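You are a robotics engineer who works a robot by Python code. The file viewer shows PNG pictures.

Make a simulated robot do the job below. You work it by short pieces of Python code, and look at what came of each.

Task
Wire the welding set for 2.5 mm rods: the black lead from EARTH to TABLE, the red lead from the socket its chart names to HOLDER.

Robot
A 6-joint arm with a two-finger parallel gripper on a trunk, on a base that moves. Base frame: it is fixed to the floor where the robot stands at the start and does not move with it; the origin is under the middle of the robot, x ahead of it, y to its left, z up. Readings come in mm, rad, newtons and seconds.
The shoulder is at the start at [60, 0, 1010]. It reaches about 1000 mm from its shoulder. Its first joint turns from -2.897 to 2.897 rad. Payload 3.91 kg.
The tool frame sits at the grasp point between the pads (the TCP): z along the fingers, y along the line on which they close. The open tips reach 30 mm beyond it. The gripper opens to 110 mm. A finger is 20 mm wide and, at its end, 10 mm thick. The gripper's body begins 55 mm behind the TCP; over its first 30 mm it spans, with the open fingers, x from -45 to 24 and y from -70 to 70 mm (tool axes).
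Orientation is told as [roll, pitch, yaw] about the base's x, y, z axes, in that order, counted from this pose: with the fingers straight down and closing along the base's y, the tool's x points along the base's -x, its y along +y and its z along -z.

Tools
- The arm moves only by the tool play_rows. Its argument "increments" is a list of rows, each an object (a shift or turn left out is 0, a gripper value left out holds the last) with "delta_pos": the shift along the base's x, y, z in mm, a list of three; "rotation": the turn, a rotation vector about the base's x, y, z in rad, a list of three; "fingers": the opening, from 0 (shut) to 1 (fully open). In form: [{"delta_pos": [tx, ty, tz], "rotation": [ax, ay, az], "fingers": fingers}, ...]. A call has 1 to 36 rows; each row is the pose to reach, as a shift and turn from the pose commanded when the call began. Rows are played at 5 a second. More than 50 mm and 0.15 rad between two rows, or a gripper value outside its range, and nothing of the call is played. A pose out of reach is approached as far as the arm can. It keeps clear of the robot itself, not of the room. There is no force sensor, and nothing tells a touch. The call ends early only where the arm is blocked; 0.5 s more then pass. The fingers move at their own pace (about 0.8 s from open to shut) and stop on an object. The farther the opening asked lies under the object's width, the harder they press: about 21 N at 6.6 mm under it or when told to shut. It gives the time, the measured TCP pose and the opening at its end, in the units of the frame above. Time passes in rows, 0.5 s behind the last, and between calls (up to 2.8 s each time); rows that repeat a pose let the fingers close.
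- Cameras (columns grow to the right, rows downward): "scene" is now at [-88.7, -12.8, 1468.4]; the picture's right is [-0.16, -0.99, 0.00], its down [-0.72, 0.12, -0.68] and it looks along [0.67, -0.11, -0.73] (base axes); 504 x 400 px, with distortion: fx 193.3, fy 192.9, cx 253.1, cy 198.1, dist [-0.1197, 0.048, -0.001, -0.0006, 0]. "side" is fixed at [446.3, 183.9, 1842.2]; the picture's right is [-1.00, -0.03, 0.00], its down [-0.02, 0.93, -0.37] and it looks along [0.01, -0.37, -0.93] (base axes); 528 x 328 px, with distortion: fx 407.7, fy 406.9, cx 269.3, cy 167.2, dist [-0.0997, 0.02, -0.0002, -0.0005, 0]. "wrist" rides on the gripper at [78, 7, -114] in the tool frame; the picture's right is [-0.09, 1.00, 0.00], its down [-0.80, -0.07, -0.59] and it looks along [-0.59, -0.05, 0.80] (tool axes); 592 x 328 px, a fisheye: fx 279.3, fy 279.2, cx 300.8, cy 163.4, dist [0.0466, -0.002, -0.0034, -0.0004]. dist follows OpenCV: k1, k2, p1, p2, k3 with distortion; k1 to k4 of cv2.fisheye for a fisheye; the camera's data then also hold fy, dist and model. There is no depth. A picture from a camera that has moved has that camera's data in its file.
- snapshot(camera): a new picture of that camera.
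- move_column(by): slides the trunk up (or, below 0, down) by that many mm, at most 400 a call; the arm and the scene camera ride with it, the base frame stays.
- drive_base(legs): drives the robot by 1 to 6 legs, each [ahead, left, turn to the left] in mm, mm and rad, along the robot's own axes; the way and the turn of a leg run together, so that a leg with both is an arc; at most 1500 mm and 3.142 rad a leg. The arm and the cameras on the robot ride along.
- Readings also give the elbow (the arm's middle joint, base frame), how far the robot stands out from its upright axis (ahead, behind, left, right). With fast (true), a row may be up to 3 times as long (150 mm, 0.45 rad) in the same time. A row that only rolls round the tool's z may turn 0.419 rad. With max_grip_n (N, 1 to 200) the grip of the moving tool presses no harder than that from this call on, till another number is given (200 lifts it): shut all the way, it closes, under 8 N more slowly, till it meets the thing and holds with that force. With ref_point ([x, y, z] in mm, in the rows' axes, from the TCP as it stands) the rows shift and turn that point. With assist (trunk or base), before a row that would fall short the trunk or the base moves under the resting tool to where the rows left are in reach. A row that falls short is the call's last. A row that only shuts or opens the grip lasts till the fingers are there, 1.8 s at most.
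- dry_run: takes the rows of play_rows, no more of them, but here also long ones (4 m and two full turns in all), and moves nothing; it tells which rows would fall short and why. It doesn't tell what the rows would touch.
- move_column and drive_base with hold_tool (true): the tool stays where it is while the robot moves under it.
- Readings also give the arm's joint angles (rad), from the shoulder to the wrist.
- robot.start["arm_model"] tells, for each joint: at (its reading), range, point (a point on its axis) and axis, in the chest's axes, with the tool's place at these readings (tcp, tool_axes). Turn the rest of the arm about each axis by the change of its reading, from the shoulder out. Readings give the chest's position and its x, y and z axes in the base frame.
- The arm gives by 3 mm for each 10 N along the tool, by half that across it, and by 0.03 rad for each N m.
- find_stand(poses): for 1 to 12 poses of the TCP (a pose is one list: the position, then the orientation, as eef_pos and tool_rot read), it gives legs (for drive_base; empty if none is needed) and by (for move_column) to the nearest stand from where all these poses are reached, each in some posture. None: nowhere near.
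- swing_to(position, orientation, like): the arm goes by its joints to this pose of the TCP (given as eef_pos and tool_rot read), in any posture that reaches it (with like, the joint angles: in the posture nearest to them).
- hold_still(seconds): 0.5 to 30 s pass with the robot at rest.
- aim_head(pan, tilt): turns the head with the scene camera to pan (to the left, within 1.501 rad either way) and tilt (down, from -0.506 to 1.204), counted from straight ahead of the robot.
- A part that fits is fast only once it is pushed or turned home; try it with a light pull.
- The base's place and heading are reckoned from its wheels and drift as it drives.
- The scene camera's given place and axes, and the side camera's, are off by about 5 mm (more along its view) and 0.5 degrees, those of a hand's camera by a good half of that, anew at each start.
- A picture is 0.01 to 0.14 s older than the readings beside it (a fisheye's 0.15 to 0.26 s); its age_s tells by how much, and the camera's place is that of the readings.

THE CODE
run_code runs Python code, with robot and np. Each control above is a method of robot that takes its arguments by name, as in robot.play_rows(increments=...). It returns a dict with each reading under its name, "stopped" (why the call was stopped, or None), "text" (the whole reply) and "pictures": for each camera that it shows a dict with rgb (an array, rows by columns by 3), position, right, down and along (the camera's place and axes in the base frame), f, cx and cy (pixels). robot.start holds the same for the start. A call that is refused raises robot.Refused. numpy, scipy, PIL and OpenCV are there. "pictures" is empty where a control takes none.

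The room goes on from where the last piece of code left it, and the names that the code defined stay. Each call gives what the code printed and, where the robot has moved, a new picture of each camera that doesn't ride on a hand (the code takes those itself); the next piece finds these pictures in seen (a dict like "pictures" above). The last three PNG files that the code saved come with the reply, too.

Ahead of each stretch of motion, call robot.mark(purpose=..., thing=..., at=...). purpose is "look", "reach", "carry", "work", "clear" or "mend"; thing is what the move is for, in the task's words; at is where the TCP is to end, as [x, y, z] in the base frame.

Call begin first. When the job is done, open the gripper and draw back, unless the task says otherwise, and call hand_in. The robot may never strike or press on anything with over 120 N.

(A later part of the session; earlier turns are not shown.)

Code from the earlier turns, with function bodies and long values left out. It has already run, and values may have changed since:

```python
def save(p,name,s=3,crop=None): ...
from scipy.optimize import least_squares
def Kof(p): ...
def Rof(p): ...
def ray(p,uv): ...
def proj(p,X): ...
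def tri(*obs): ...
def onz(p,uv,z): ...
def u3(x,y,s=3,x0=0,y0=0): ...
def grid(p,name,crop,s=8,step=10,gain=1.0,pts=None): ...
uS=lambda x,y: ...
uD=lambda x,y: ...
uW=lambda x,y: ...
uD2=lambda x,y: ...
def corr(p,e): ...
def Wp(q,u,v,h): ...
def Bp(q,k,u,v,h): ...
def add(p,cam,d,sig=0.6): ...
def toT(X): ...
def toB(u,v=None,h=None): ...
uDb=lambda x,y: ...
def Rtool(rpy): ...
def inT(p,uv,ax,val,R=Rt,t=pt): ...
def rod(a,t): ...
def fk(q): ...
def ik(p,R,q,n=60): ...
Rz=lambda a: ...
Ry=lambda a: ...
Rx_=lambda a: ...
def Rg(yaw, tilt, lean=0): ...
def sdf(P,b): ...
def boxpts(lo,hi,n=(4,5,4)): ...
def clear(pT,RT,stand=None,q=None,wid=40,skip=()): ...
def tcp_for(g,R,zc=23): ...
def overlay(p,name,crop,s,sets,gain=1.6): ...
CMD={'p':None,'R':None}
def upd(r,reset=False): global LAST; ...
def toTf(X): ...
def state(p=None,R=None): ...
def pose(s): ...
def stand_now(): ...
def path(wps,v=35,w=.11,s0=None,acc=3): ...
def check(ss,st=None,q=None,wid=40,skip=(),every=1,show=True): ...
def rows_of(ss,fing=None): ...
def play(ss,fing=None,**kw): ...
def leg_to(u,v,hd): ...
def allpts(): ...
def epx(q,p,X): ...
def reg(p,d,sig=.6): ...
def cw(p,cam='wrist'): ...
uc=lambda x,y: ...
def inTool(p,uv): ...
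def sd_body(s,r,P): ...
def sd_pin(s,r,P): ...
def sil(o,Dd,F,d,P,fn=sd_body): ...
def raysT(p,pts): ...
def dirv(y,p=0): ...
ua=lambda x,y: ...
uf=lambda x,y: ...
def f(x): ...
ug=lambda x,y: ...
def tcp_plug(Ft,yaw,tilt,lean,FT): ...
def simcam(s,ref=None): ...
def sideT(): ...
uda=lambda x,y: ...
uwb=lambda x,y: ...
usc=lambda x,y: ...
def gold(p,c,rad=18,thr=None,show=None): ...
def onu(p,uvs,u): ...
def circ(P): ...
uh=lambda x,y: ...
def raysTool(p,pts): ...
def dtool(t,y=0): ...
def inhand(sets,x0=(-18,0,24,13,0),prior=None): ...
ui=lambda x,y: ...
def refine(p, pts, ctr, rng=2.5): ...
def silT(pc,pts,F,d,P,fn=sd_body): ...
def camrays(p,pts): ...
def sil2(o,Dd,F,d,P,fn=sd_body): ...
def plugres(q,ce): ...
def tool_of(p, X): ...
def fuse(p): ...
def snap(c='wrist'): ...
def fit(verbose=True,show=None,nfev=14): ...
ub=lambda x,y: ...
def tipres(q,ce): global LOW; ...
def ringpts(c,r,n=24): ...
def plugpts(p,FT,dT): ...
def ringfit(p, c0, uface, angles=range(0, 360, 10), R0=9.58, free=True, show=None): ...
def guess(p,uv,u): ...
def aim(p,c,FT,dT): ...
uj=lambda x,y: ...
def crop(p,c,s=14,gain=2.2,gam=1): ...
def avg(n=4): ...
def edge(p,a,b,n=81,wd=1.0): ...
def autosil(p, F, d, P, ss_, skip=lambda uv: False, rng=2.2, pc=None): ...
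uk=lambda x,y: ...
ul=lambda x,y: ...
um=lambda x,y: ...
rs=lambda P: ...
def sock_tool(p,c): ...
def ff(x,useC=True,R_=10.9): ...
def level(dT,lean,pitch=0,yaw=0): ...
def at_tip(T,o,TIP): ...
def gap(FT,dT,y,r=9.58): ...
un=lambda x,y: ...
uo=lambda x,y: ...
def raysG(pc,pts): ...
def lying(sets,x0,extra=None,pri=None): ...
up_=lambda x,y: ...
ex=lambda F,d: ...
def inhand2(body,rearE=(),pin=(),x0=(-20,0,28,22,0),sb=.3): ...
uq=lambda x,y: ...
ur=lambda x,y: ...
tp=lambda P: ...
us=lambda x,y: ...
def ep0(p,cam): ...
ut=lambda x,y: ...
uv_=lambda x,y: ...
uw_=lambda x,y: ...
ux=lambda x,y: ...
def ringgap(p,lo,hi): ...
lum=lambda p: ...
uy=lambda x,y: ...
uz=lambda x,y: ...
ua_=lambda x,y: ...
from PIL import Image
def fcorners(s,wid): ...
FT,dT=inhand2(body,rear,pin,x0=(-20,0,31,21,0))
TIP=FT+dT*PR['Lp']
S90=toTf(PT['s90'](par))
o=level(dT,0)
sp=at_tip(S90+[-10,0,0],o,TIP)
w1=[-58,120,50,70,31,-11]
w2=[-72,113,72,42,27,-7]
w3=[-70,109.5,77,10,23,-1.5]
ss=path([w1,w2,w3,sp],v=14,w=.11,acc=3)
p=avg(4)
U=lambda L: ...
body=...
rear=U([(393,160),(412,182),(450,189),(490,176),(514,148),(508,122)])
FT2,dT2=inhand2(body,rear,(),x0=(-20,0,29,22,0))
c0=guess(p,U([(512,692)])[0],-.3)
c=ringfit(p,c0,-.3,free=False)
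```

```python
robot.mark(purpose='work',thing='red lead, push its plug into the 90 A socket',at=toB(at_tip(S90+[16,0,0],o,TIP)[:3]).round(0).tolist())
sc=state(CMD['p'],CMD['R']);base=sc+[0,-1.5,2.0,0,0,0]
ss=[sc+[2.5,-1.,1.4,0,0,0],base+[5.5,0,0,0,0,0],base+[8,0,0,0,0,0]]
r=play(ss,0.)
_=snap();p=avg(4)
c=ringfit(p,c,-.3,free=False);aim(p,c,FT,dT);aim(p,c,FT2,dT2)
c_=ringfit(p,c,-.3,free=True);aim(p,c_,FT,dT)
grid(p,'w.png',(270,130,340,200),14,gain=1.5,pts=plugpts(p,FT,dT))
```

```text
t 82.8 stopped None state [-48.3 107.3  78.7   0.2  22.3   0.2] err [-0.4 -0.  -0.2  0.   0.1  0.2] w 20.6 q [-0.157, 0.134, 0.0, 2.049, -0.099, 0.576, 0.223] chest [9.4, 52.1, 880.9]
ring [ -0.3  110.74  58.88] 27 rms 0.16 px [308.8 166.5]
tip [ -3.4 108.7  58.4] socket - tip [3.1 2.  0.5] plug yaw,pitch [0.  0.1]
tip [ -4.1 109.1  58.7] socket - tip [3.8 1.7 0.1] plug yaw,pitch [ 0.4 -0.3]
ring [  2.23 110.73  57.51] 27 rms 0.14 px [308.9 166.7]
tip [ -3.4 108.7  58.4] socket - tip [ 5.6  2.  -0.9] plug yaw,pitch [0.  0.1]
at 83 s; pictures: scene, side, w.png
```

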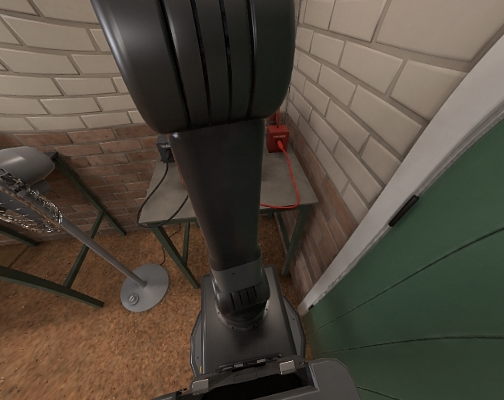

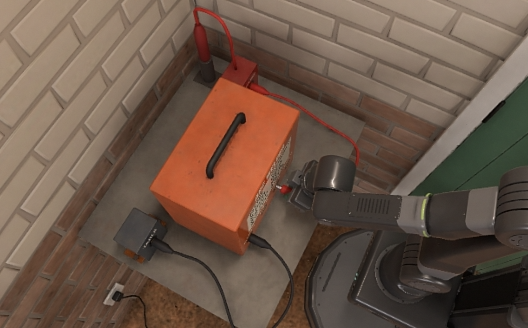

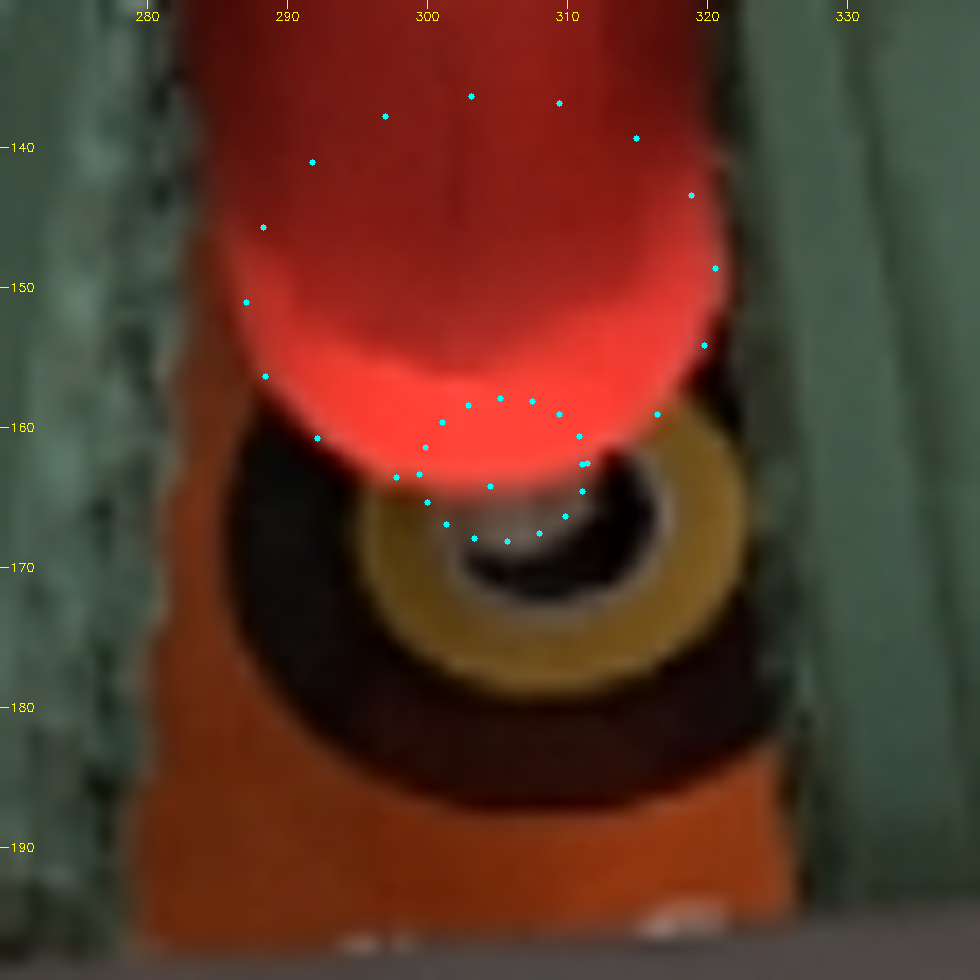

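```python
sc=state(CMD['p'],CMD['R']);base=sc+[0,1.8,0,0,0,0]
ss=[sc+[.5,1.2,0,0,0,0],base+[1.5,0,0,0,0,0],base+[3.5,0,0,0,0,0],base+[6,0,0,0,0,0],base+[8.5,0,0,0,0,0]]
r=play(ss,0.)
_=snap();p=avg(4)
try:
    c=ringfit(p,guess(p,(306,161),-.3),-.3,free=False);aim(p,c,FT,dT)
except Exception as e: print(e)
grid(p,'w.png',(270,130,340,200),14,gain=1.5,pts=plugpts(p,FT,dT))
```

```text
t 84.1 stopped None state [-42.1 109.1  78.5   0.2  22.2   0.2] err [-2.7 -0.  -0.4  0.  -0.   0.2] w 20.6 q [-0.157, 0.15, 0.0, 2.03, -0.096, 0.583, 0.222] chest [9.0, 52.3, 880.9]
ring [ -0.3  110.04  59.15] 23 rms 0.49 px [305.4 160.7]
tip [  3.5 109.9  59.2] socket - tip [-3.8  0.1 -0.1] plug yaw,pitch [ 0.1 -0.1]
at 84 s; pictures: scene, side, w.png
```

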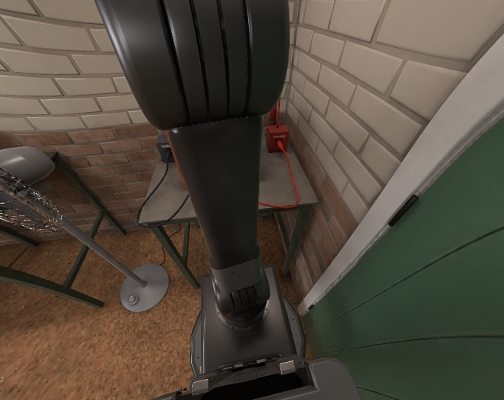

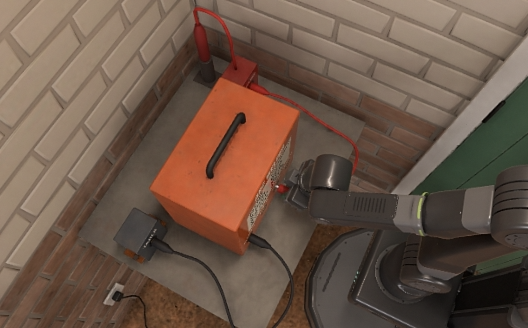

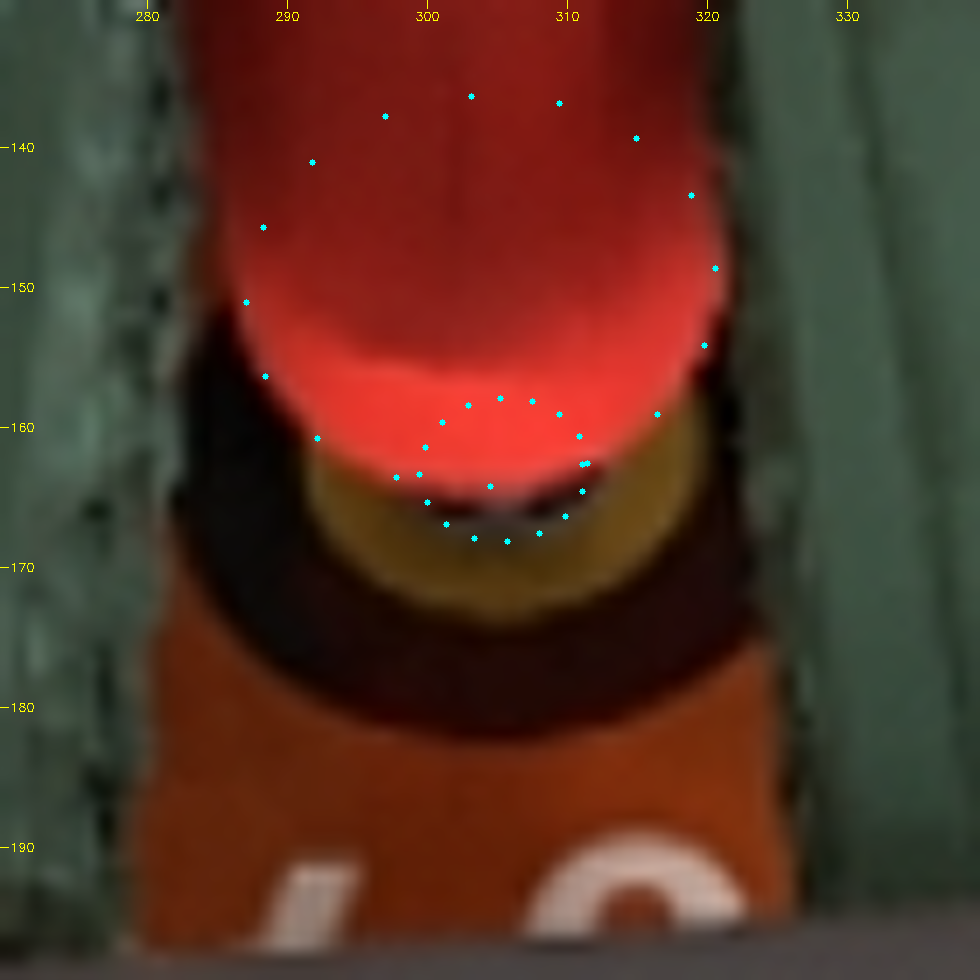

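```python
ss=[base+[d,0,0,0,0,0] for d in (11.5,14.5,17.5,20.5,23,25)]
r=play(ss,0.)
_=snap();p=avg(4)
s=state(p['tcp'],p['Rt']);print('front',(s[:3]+Rg(*s[3:])@FT).round(1))
grid(p,'w.png',(240,70,370,200),8,gain=1.7,pts=plugpts(p,FT,dT))
grid(snap('side'),'s.png',(240,160,320,260),10,gain=1.2)
```

```text
t 85.6 stopped None state [-33.5 109.1  79.8   0.3  20.9   0.4] err [-10.6  -0.1   0.9   0.2  -1.4   0.4] w 20.6 q [-0.147, 0.18, 0.0, 1.988, -0.077, 0.616, 0.197] chest [8.1, 52.2, 881.4]
front [ -4.4 110.4  59.2]
at 86 s; pictures: scene, side, w.png, s.png
```

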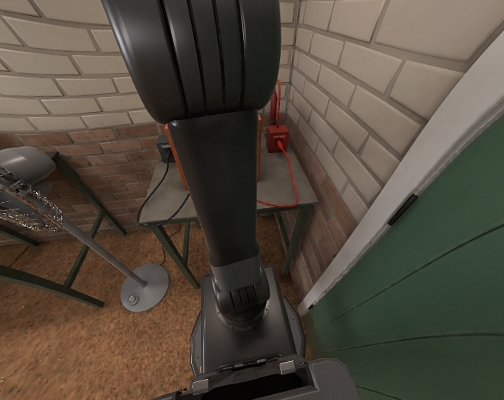

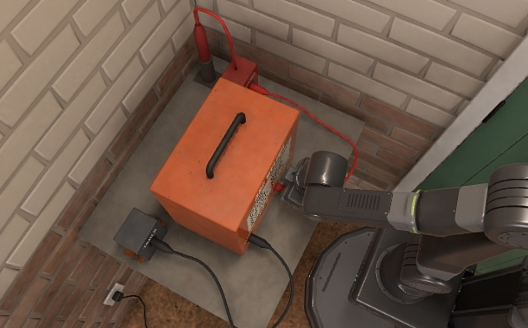

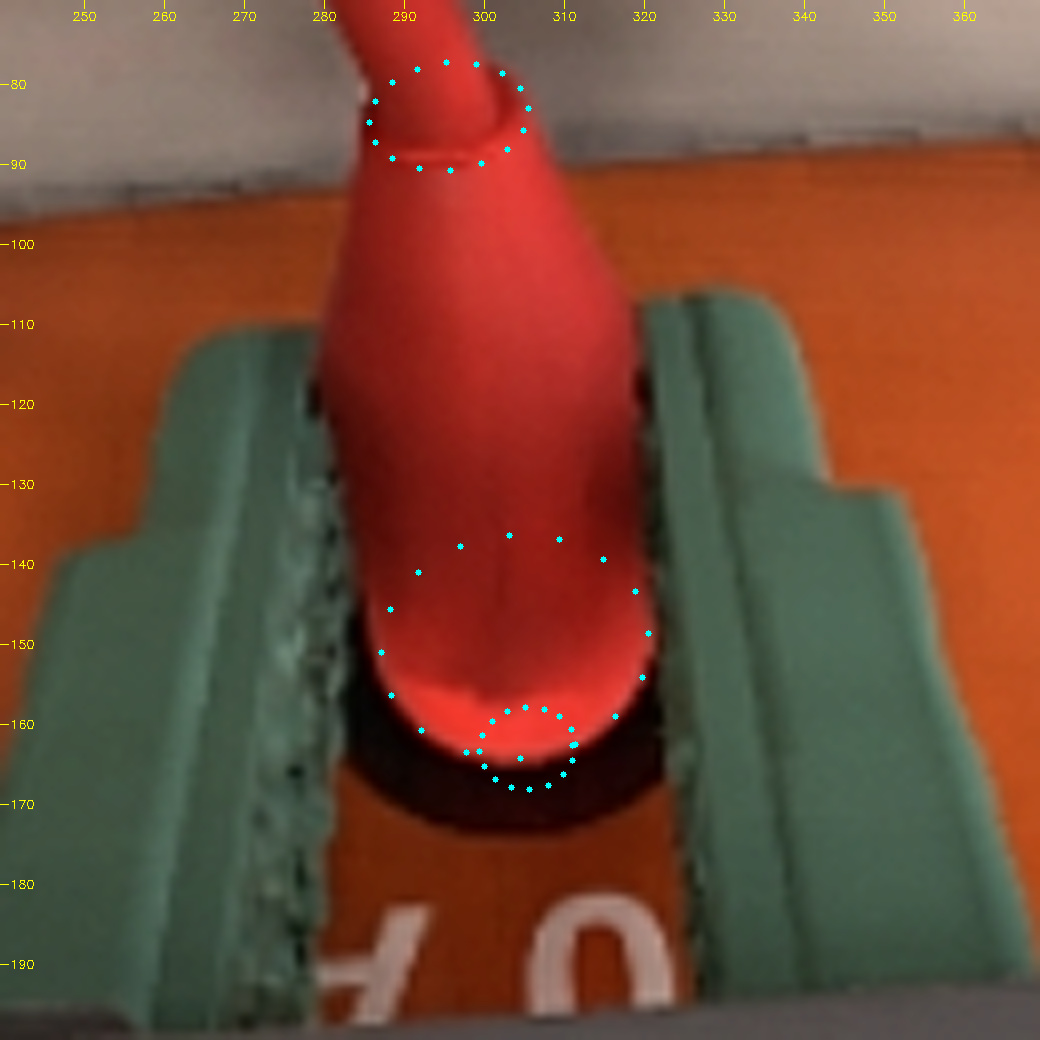

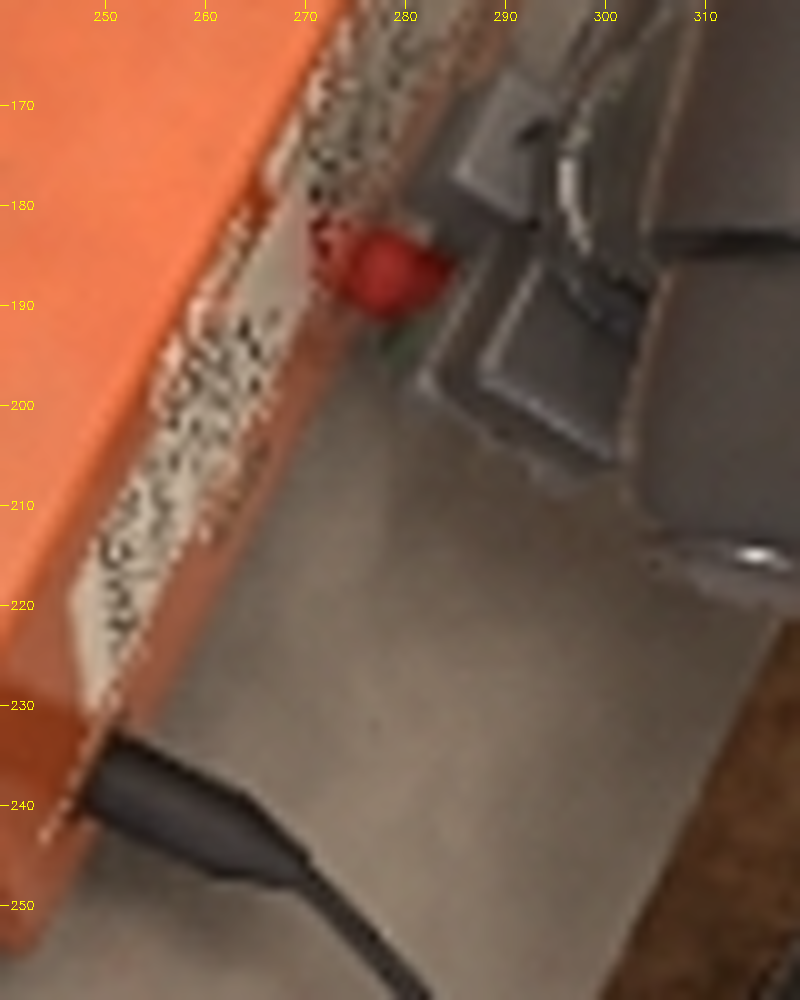

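```python
try: print(ringgap(p,168,180))
except Exception as e: print(e)
Image.fromarray(p['rgb'].astype(np.uint8)).resize((1184,656),Image.LANCZOS).save('w2.png')
pH=p
for uv in [(415/2,315/2),(810/2,292/2)]:
    pass
```

```text
(np.float64(173.93), 1.9)
at 86 s; pictures: w2.png
```

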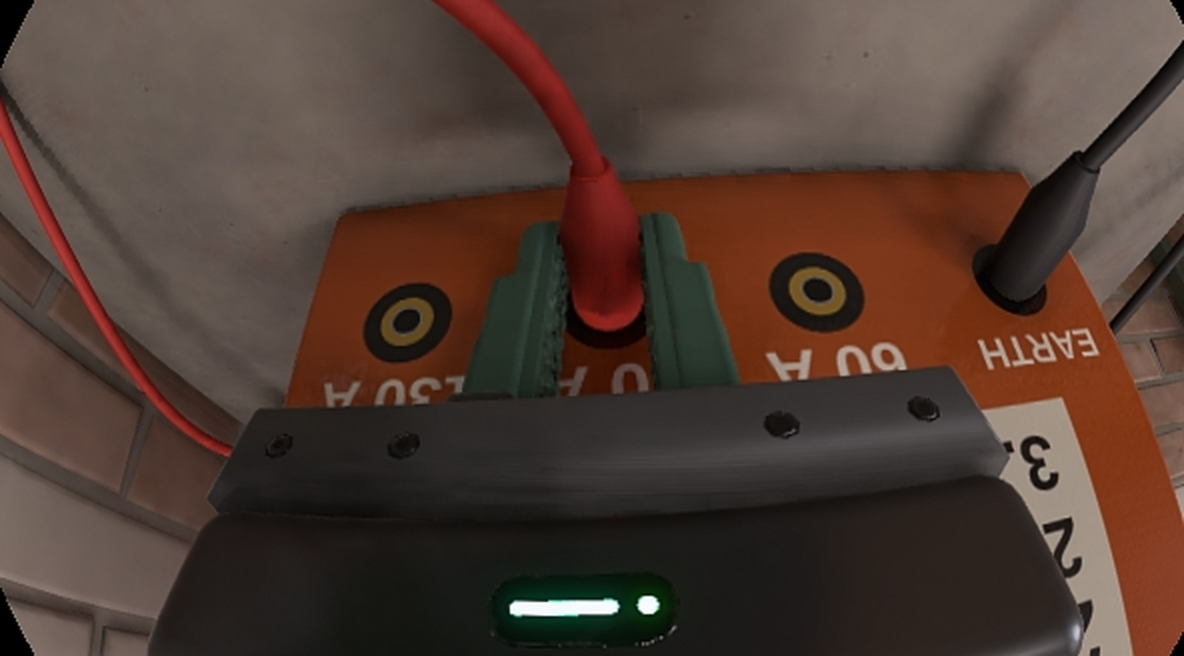

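```python
p=avg(8);pH=p
grid(p,'w.png',(475,65,565,170),10,gain=2.6)
grid(p,'w2.png',(270,125,340,185),14,gain=2.2)
c1=ringfit(p,guess(p,(407/2,321/2),-.3),-.3,free=True)
c2=ringfit(p,guess(p,(816/2,290/2),-.3),-.3,free=True)
c1=ringfit(p,c1,-.3,free=False)
c2=ringfit(p,c2,-.3,free=False)
```

```text
ring [ 0.01 42.42 57.45] 36 rms 0.1 px [202.9 160.1]
ring [  0.01 178.83  57.57] 36 rms 0.11 px [408.3 144.8]
ring [-0.3  42.59 57.67] 36 rms 0.1 px [202.9 160.2]
ring [ -0.3  178.68  57.77] 36 rms 0.11 px [408.3 144.8]
at 86 s; pictures: w.png, w2.png
```

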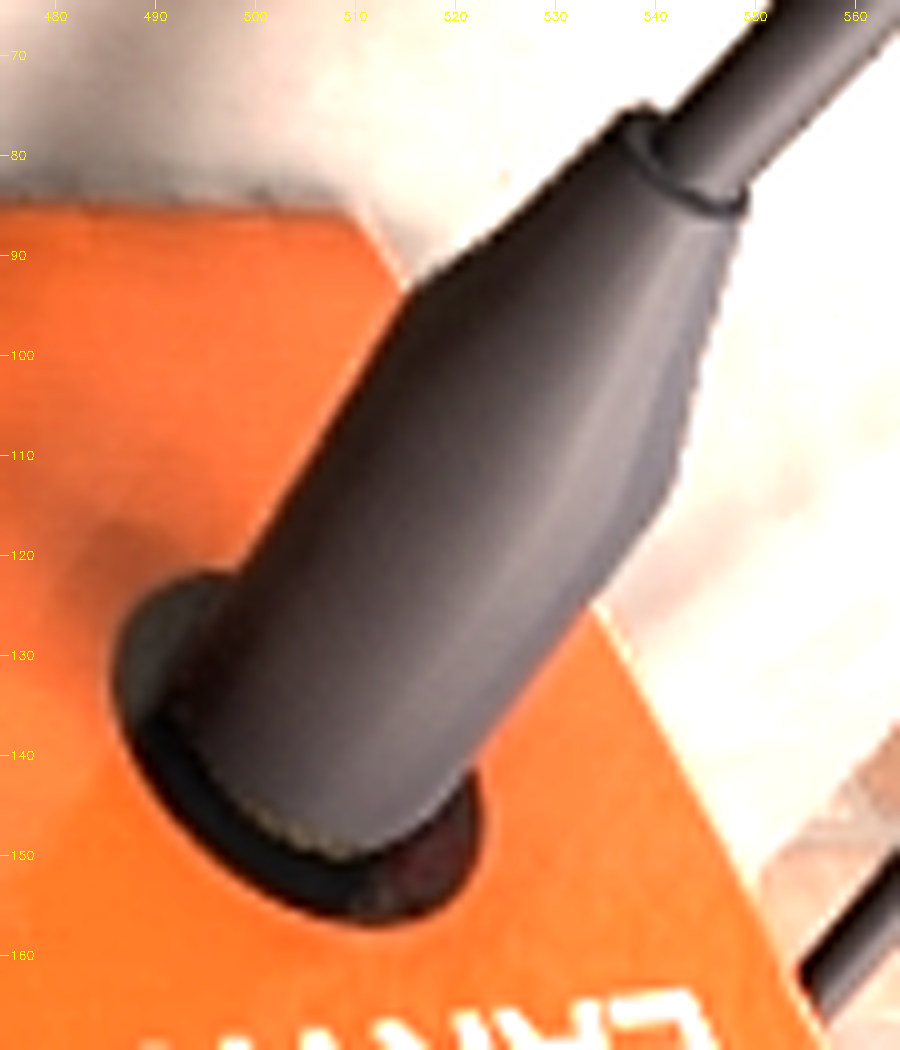

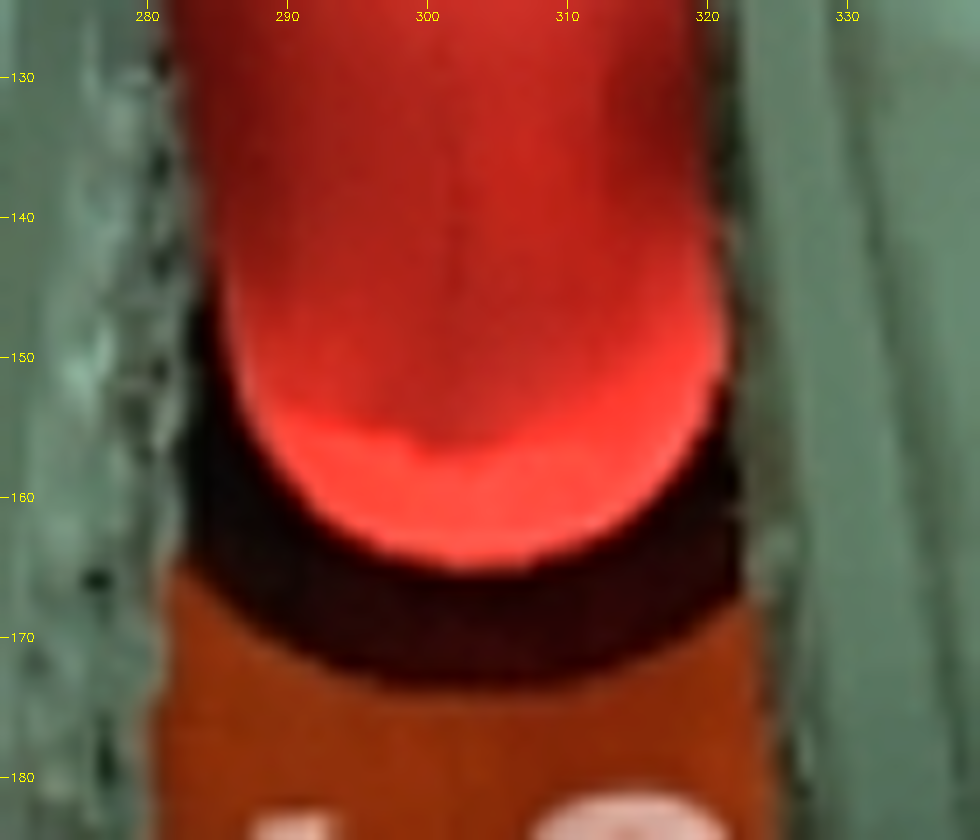

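```python
def collar(p,ring,front,c0,Rr=15.7,rf=10.7,u=0.):
    o_,Dr=raysT(p,ring);_,Df=raysT(p,front)
    def on(D,uu): return o_+D*((uu-o_[0])/D[:,0])[:,None]
    so=least_squares(lambda x:np.linalg.norm(on(Dr,u)[:,1:]-x,axis=1)-Rr,c0);c=so.x
    s2=least_squares(lambda x:np.linalg.norm(on(Df,u-x[0])[:,1:]-c,axis=1)-rf,[1.])
    s3=least_squares(lambda x:np.linalg.norm(on(Df,u-x[0])[:,1:]-c,axis=1)-x[1],[1.,10.5])
    print('centre',c.round(2),'rms',so.fun.std().round(2),'gap',s2.x.round(2),s2.fun.std().round(2),'free r',s3.x.round(2),s3.fun.std().round(2))
Ub=lambda L:[u3(x,y,10,475,65) for x,y in L];Ur=lambda L:[u3(x,y,14,270,125) for x,y in L]
collar(p,Ub([(205,569),(150,590),(112,660),(125,745),(180,828),(260,895),(370,928),(445,907),(482,830)]),Ub([(168,700),(190,750),(230,803),(285,840),(345,858),(410,833),(450,790)]),[256,57.5])
collar(p,Ur([(190,563),(250,622),(330,668),(400,688),(480,696),(560,689),(640,664),(700,632),(742,598)]),Ur([(245,395),(285,478),(345,534),(410,563),(480,573),(550,562),(620,528),(680,470),(715,400)]),[110.6,57.5])
```

```text
centre [257.04  57.75] rms 0.27 gap [0.93] 0.73 free r [ 1.82 11.78] 0.52
centre [110.64  58.1 ] rms 0.04 gap [2.43] 0.2 free r [ 2.28 10.62] 0.2
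at 86 s; pictures: none, as the robot has not moved
```

```python
r=play([base+[26.3,0,0,0,.3,0],base+[27.5,0,0,0,.6,0]],0.)
_=snap();p=avg(6)
print(ringgap(p,168,180), edge(p,(304,160),(304,170)), edge(pH,(304,160),(304,170)), ringgap(pH,168,180))
grid(p,'w2.png',(270,125,340,185),14,gain=2.2)
```

```text
t 86.2 stopped None state [-33.3 109.3  79.9   0.2  20.9   0.1] err [-12.8   0.2   1.    0.1  -2.    0.1] w 20.6 q [-0.15, 0.182, 0.0, 1.986, -0.086, 0.618, 0.206] chest [7.6, 52.4, 881.4]
(np.float64(174.0), 2.0) [304.         165.08686225] [304.         165.21731661] (np.float64(174.0), 2.0)
at 86 s; pictures: scene, side, w2.png
```

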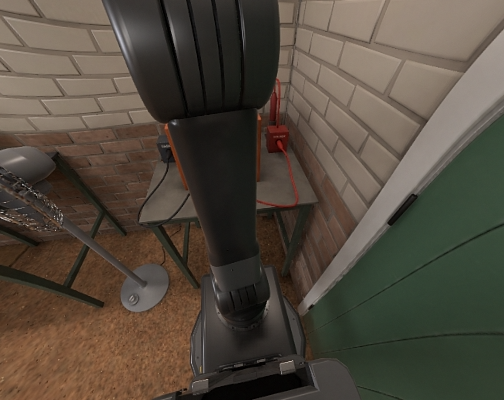

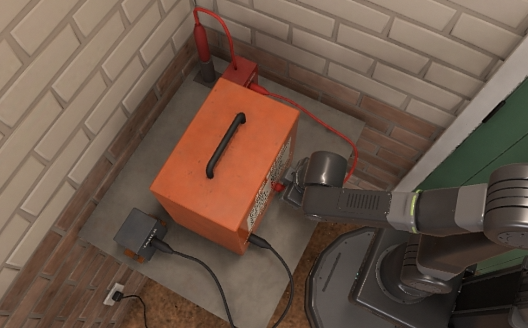

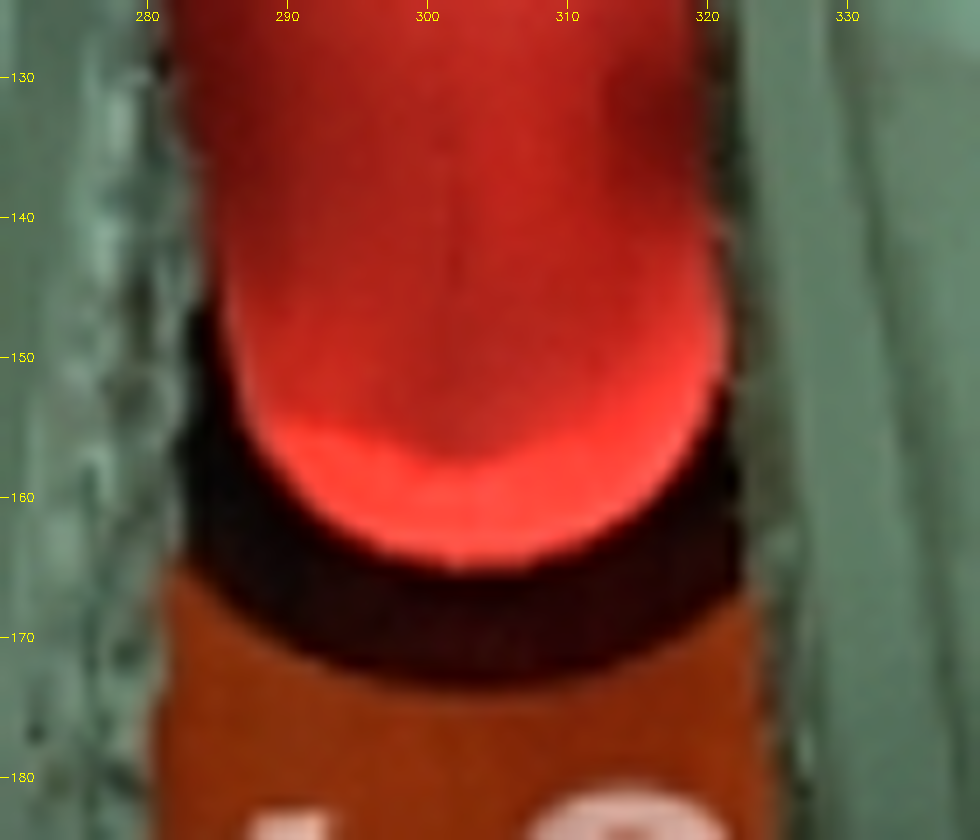

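```python
robot.mark(purpose='work',thing='red lead, light pull on the plug in the 90 A socket',at=toB((base+[12,0,0,0,0,0])[:3]).round(0).tolist())
r=play([base+[d,0,0,0,0,0] for d in (23,18,14,11.8)],0.)
_=snap();p=avg(6)
print(ringgap(p,168,180), edge(p,(304,160),(304,170)))
grid(p,'w2.png',(270,125,340,185),14,gain=2.2)
```

```text
t 87.2 stopped None state [-34.2 110.4  78.4   0.2  22.3  -0.2] err [ 1.9  1.3 -0.5  0.1  0.1 -0.2] w 20.6 q [-0.159, 0.162, 0.0, 2.018, -0.11, 0.581, 0.232] chest [10.0, 50.9, 881.3]
(np.float64(174.0), 2.0) [304.         165.20550361]
at 87 s; pictures: scene, side, w2.png
```

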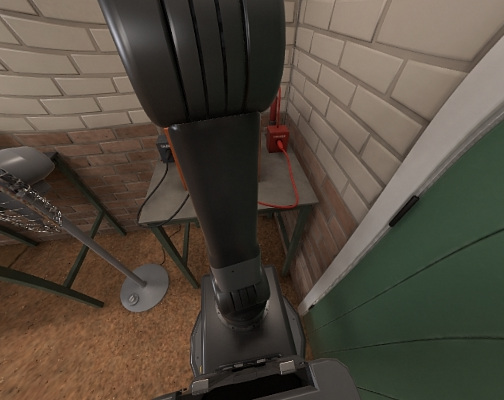

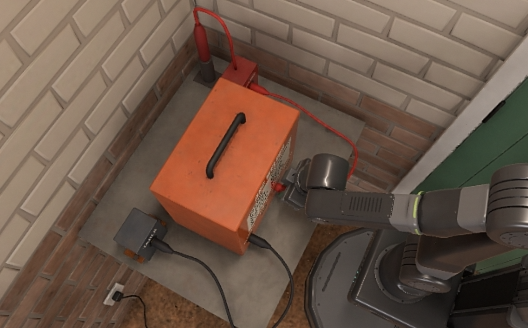

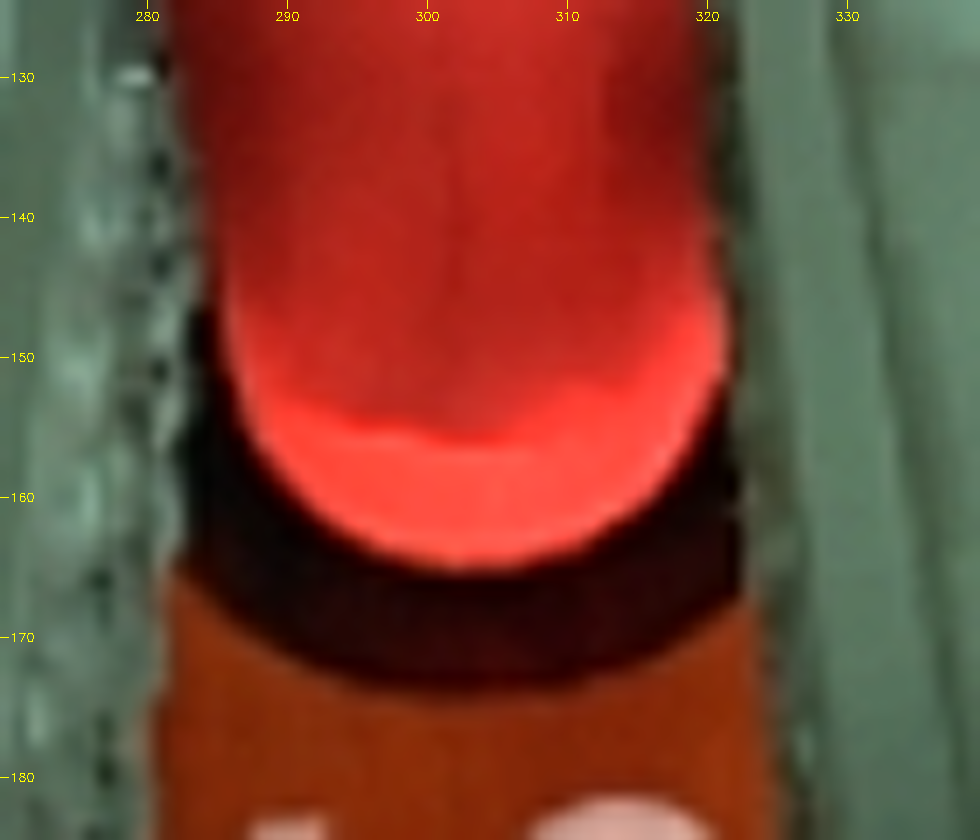

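```python
s0=base+[13.5,.5,0,0,0,0]
s1=s0.copy();s1[:3]-=Rg(*s0[3:])[:,2]*40
s2=np.r_[-135,108,200,0,22,0]
ss=path([s1,s2],v=24,s0=s0,acc=3)
check(ss,wid=40,every=2)
robot.mark(purpose='clear',thing='red lead, plug in the 90 A socket',at=toB(s2[:3]).round(0).tolist())
r=play([s0,s0],[0.,.34])
assert r['width']>30
r=play(ss,[.34,.34,.34]+list(np.linspace(.4,.7,len(ss)-3)))
_=snap();p=avg(6)
Image.fromarray(p['rgb'].astype(np.uint8)).resize((1776,984),Image.LANCZOS).save('w2.png')
ps=snap('side');grid(ps,'s.png',(100,0,380,328),4,step=20,gain=1.2)
pc_=snap('scene');grid(pc_,'c.png',(130,70,330,240),5,step=20,gain=1.3)
```

```text
0 [-37. 110.  86.   0.  22.   0.] [-0.16  0.15  2.01 -0.1   0.61  0.23]  {'body': (20, 'welder'), 'fing': (16, 'welder')}
2 [-53. 110. 121.   0.  22.   0.] [-0.17  0.05  1.98 -0.09  0.73  0.22]  {'fing': (32, 'welder')}
4 [-81. 109. 158.   0.  22.   0.] [-0.19 -0.08  1.97 -0.09  0.87  0.23]  {}
6 [-115.  108.  188.    0.   22.    0.] [-0.21 -0.2   1.96 -0.09  1.01  0.25]  {}
8 [-135.  108.  200.   -0.   22.    0.] [-0.23 -0.27  1.97 -0.1   1.07  0.26]  {}
min {'body': (20, 'welder', 0), 'cam': (95, 'welder', 0), 'neck': (48, 'welder', 0), 'fing': (16, 'welder', 0), 'fore': (86, 'welder', 0), 'wrist': (68, 'welder', 0)}
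t 87.9 stopped None state [-34.6 110.2  78.    0.2  22.3  -0.2] err [-0.2  0.6 -0.9  0.1  0.1 -0.2] w 37.7 q [-0.159, 0.164, 0.0, 2.016, -0.106, 0.581, 0.229] chest [9.9, 50.5, 881.2]
t 89.7 stopped None state [-102.2  110.   176.5    0.2   22.2   -0.2] err [ 32.8   2.  -23.5   0.2   0.2  -0.2] w 63.8 q [-0.204, -0.155, 0.0, 1.965, -0.093, 0.955, 0.234] chest [9.7, 50.5, 881.2]
at 90 s; pictures: scene, side, w2.png, s.png, c.png
```

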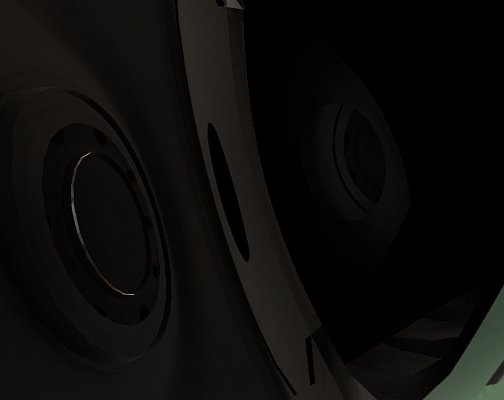

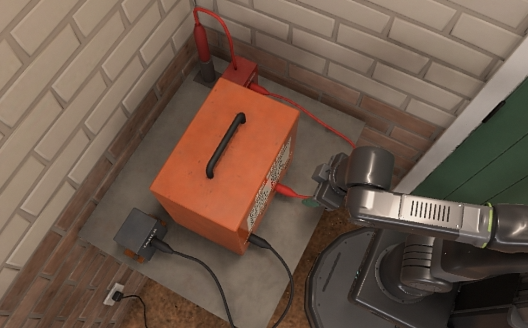

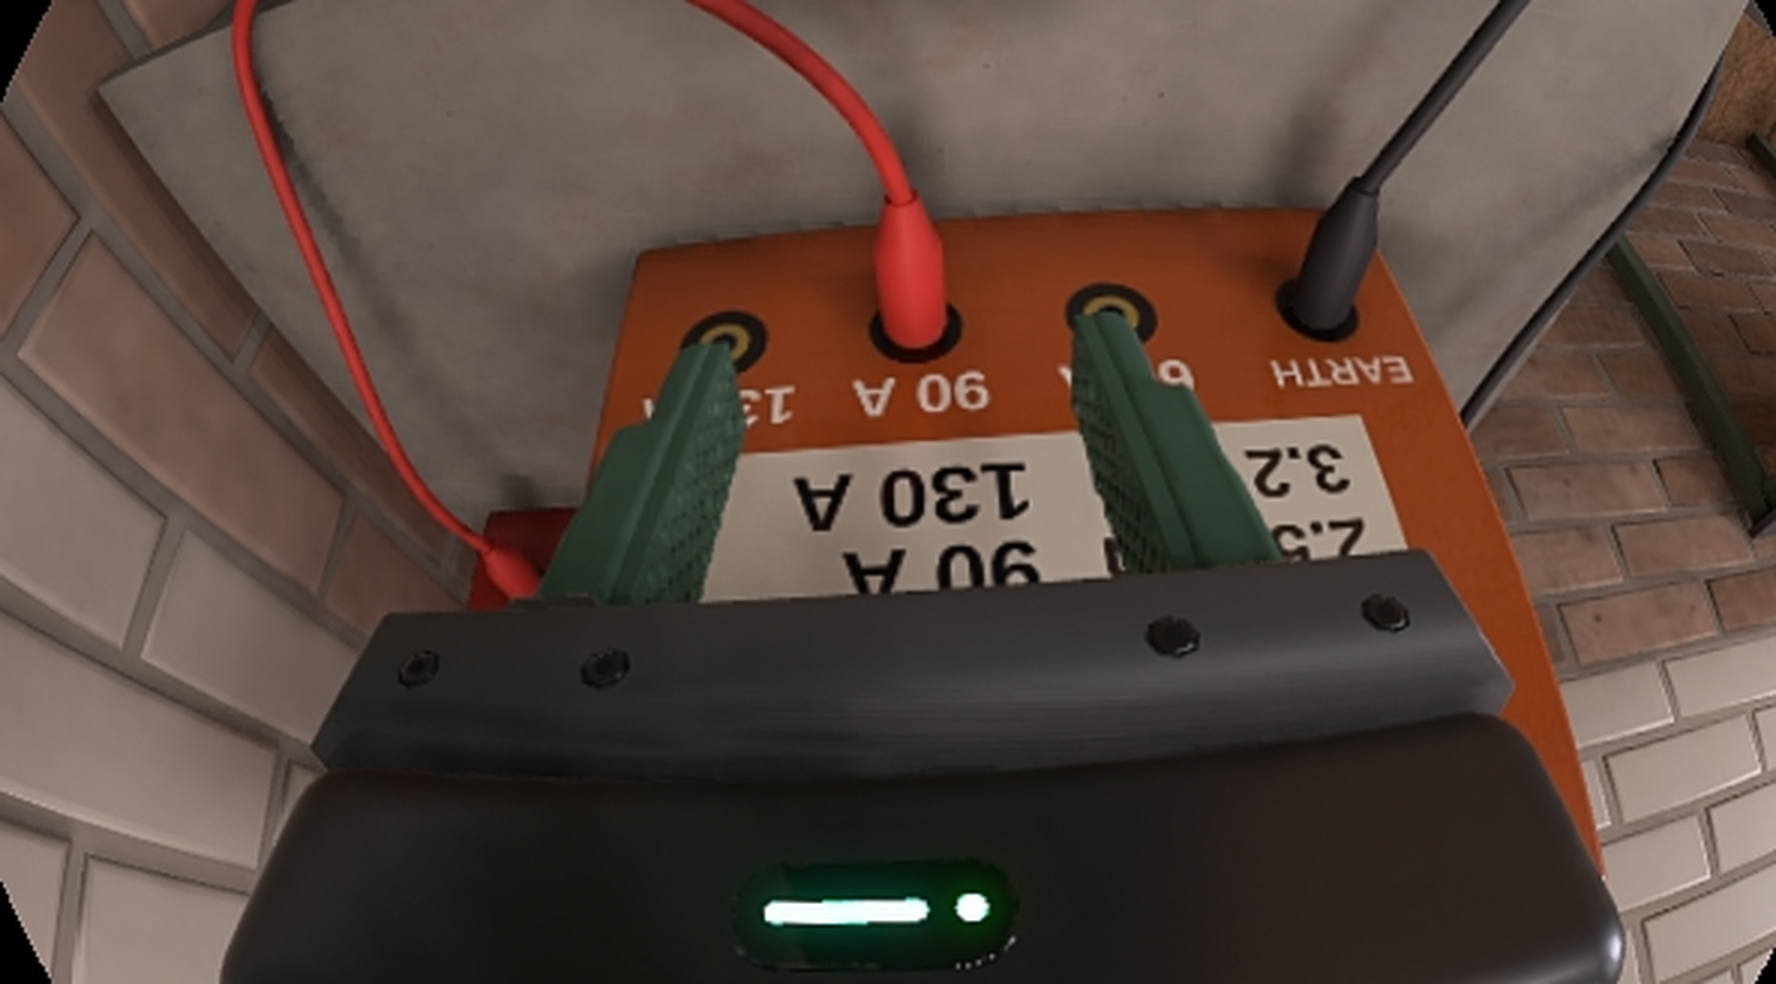

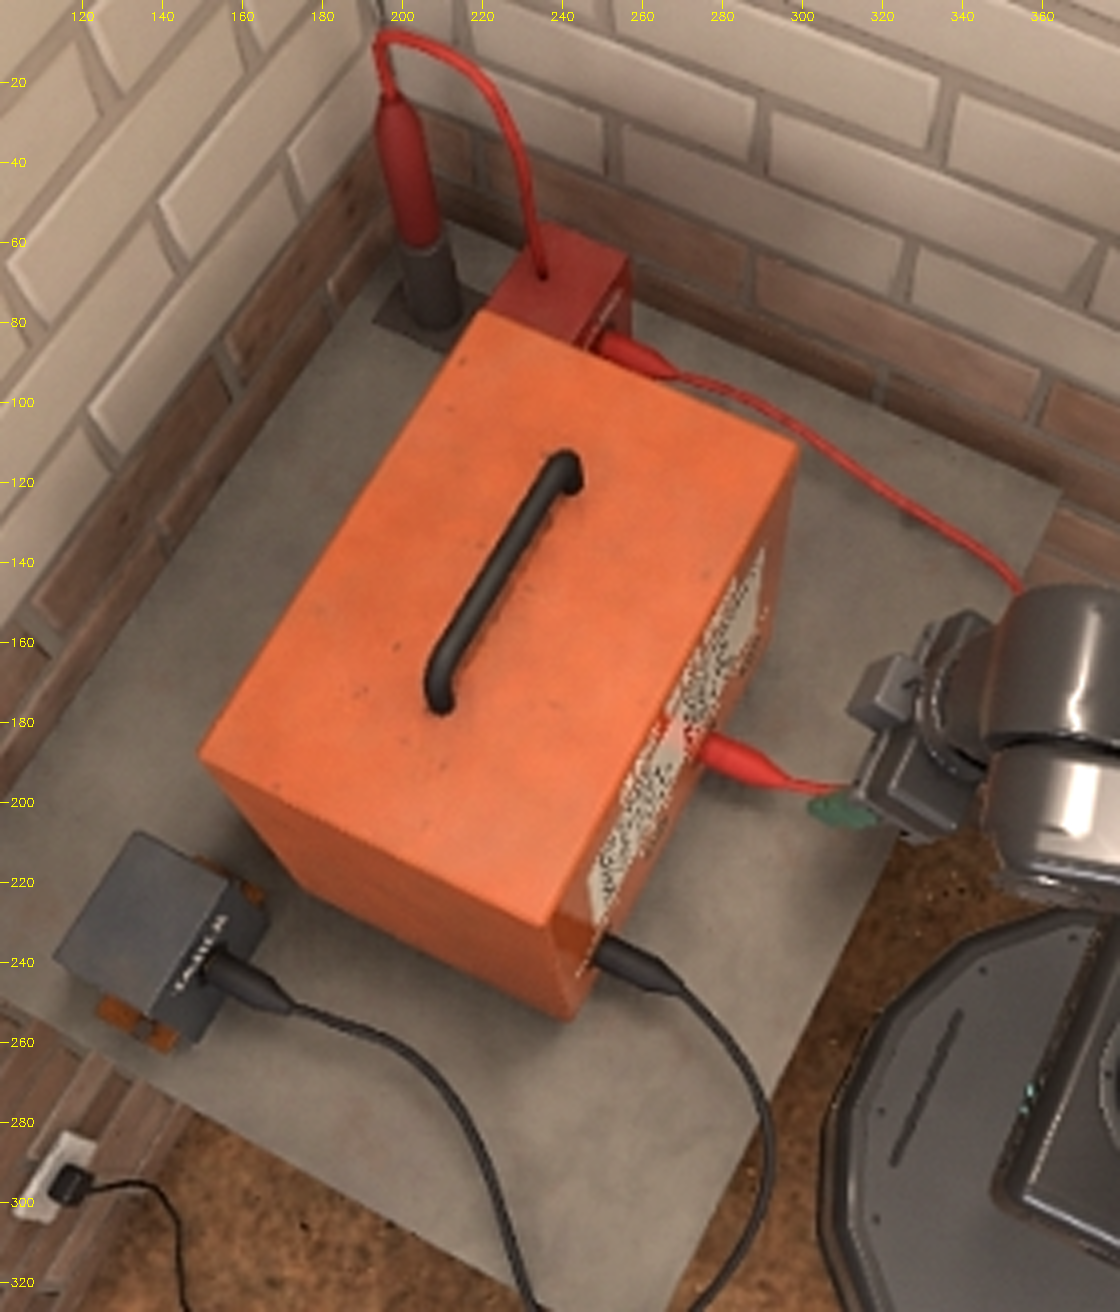

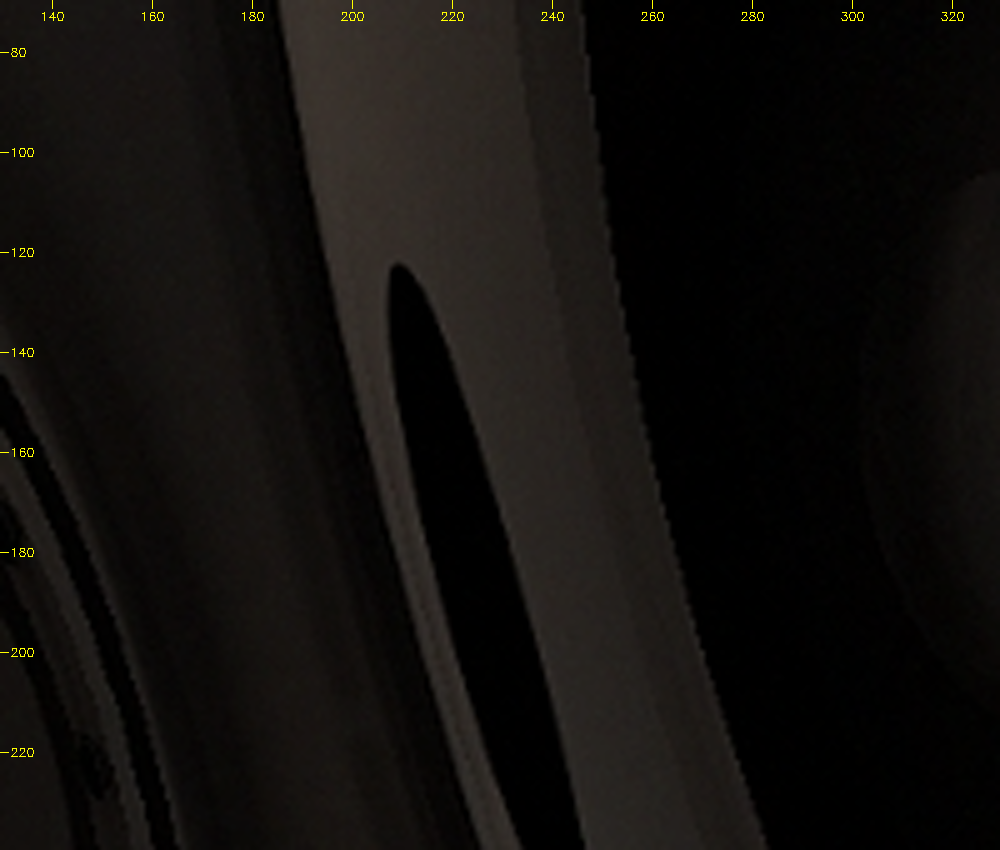

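```python
print(r['text'])
grid(p,'w.png',(270,50,480,140),6,gain=1.9)
```

```text
time: 89.7
eef_pos: [336.9, -119.4, 980.0]
tool_rot: [-0.003, -0.387, -0.425]
width: 63.8
joint angles: [-0.204, -0.155, 0.0, 1.965, -0.093, 0.955, 0.234]
elbow: [-47.9, 52.4, 1297.8]
out of reach, approached as far as the arm can: row 7 (row 7: the arm would meet the robot's body; short by 18.0 mm and 0.0 rad)
joints allow a turn about the tool's z of: [2.793, -3.142]
trunk travel left (down, up): [-296.0, 244.0]
robot x, y, heading: [12.6, 51.1, -0.434]
stands out: [389.0, 280.0, 280.0, 280.0]
chest position: [9.7, 50.5, 881.2]
chest axes: [[0.9081, -0.4187, 0.0002], [0.4187, 0.9081, 0.0], [-0.0002, 0.0001, 1.0]]
head pan, tilt: [-0.164, 0.822]
at 90 s; pictures: w.png
```

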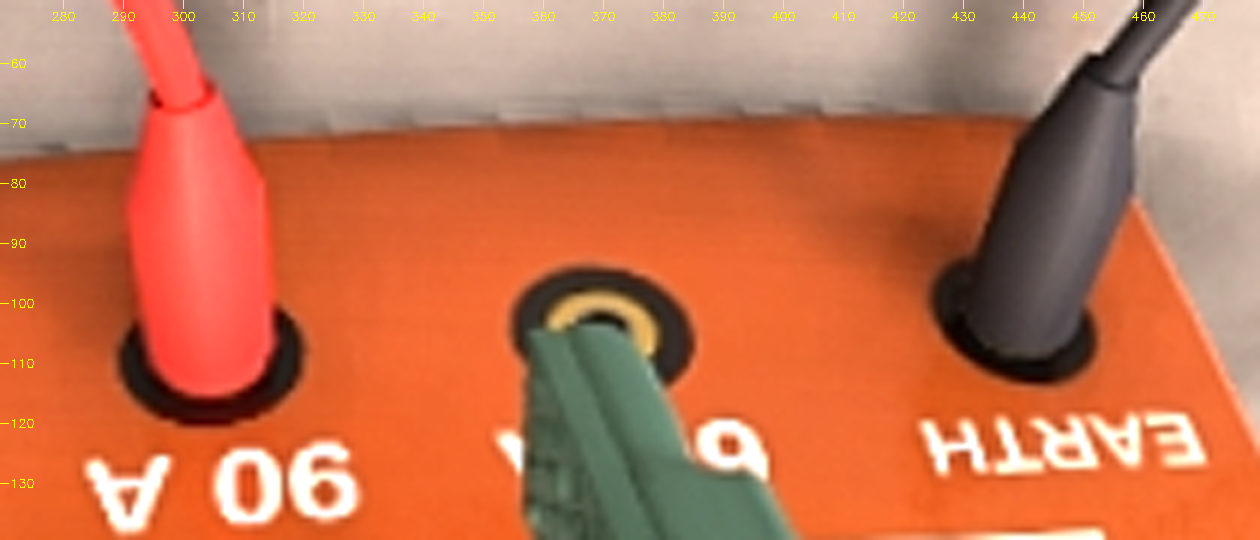

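Request:
hand_in()

```text
Handed in.
```

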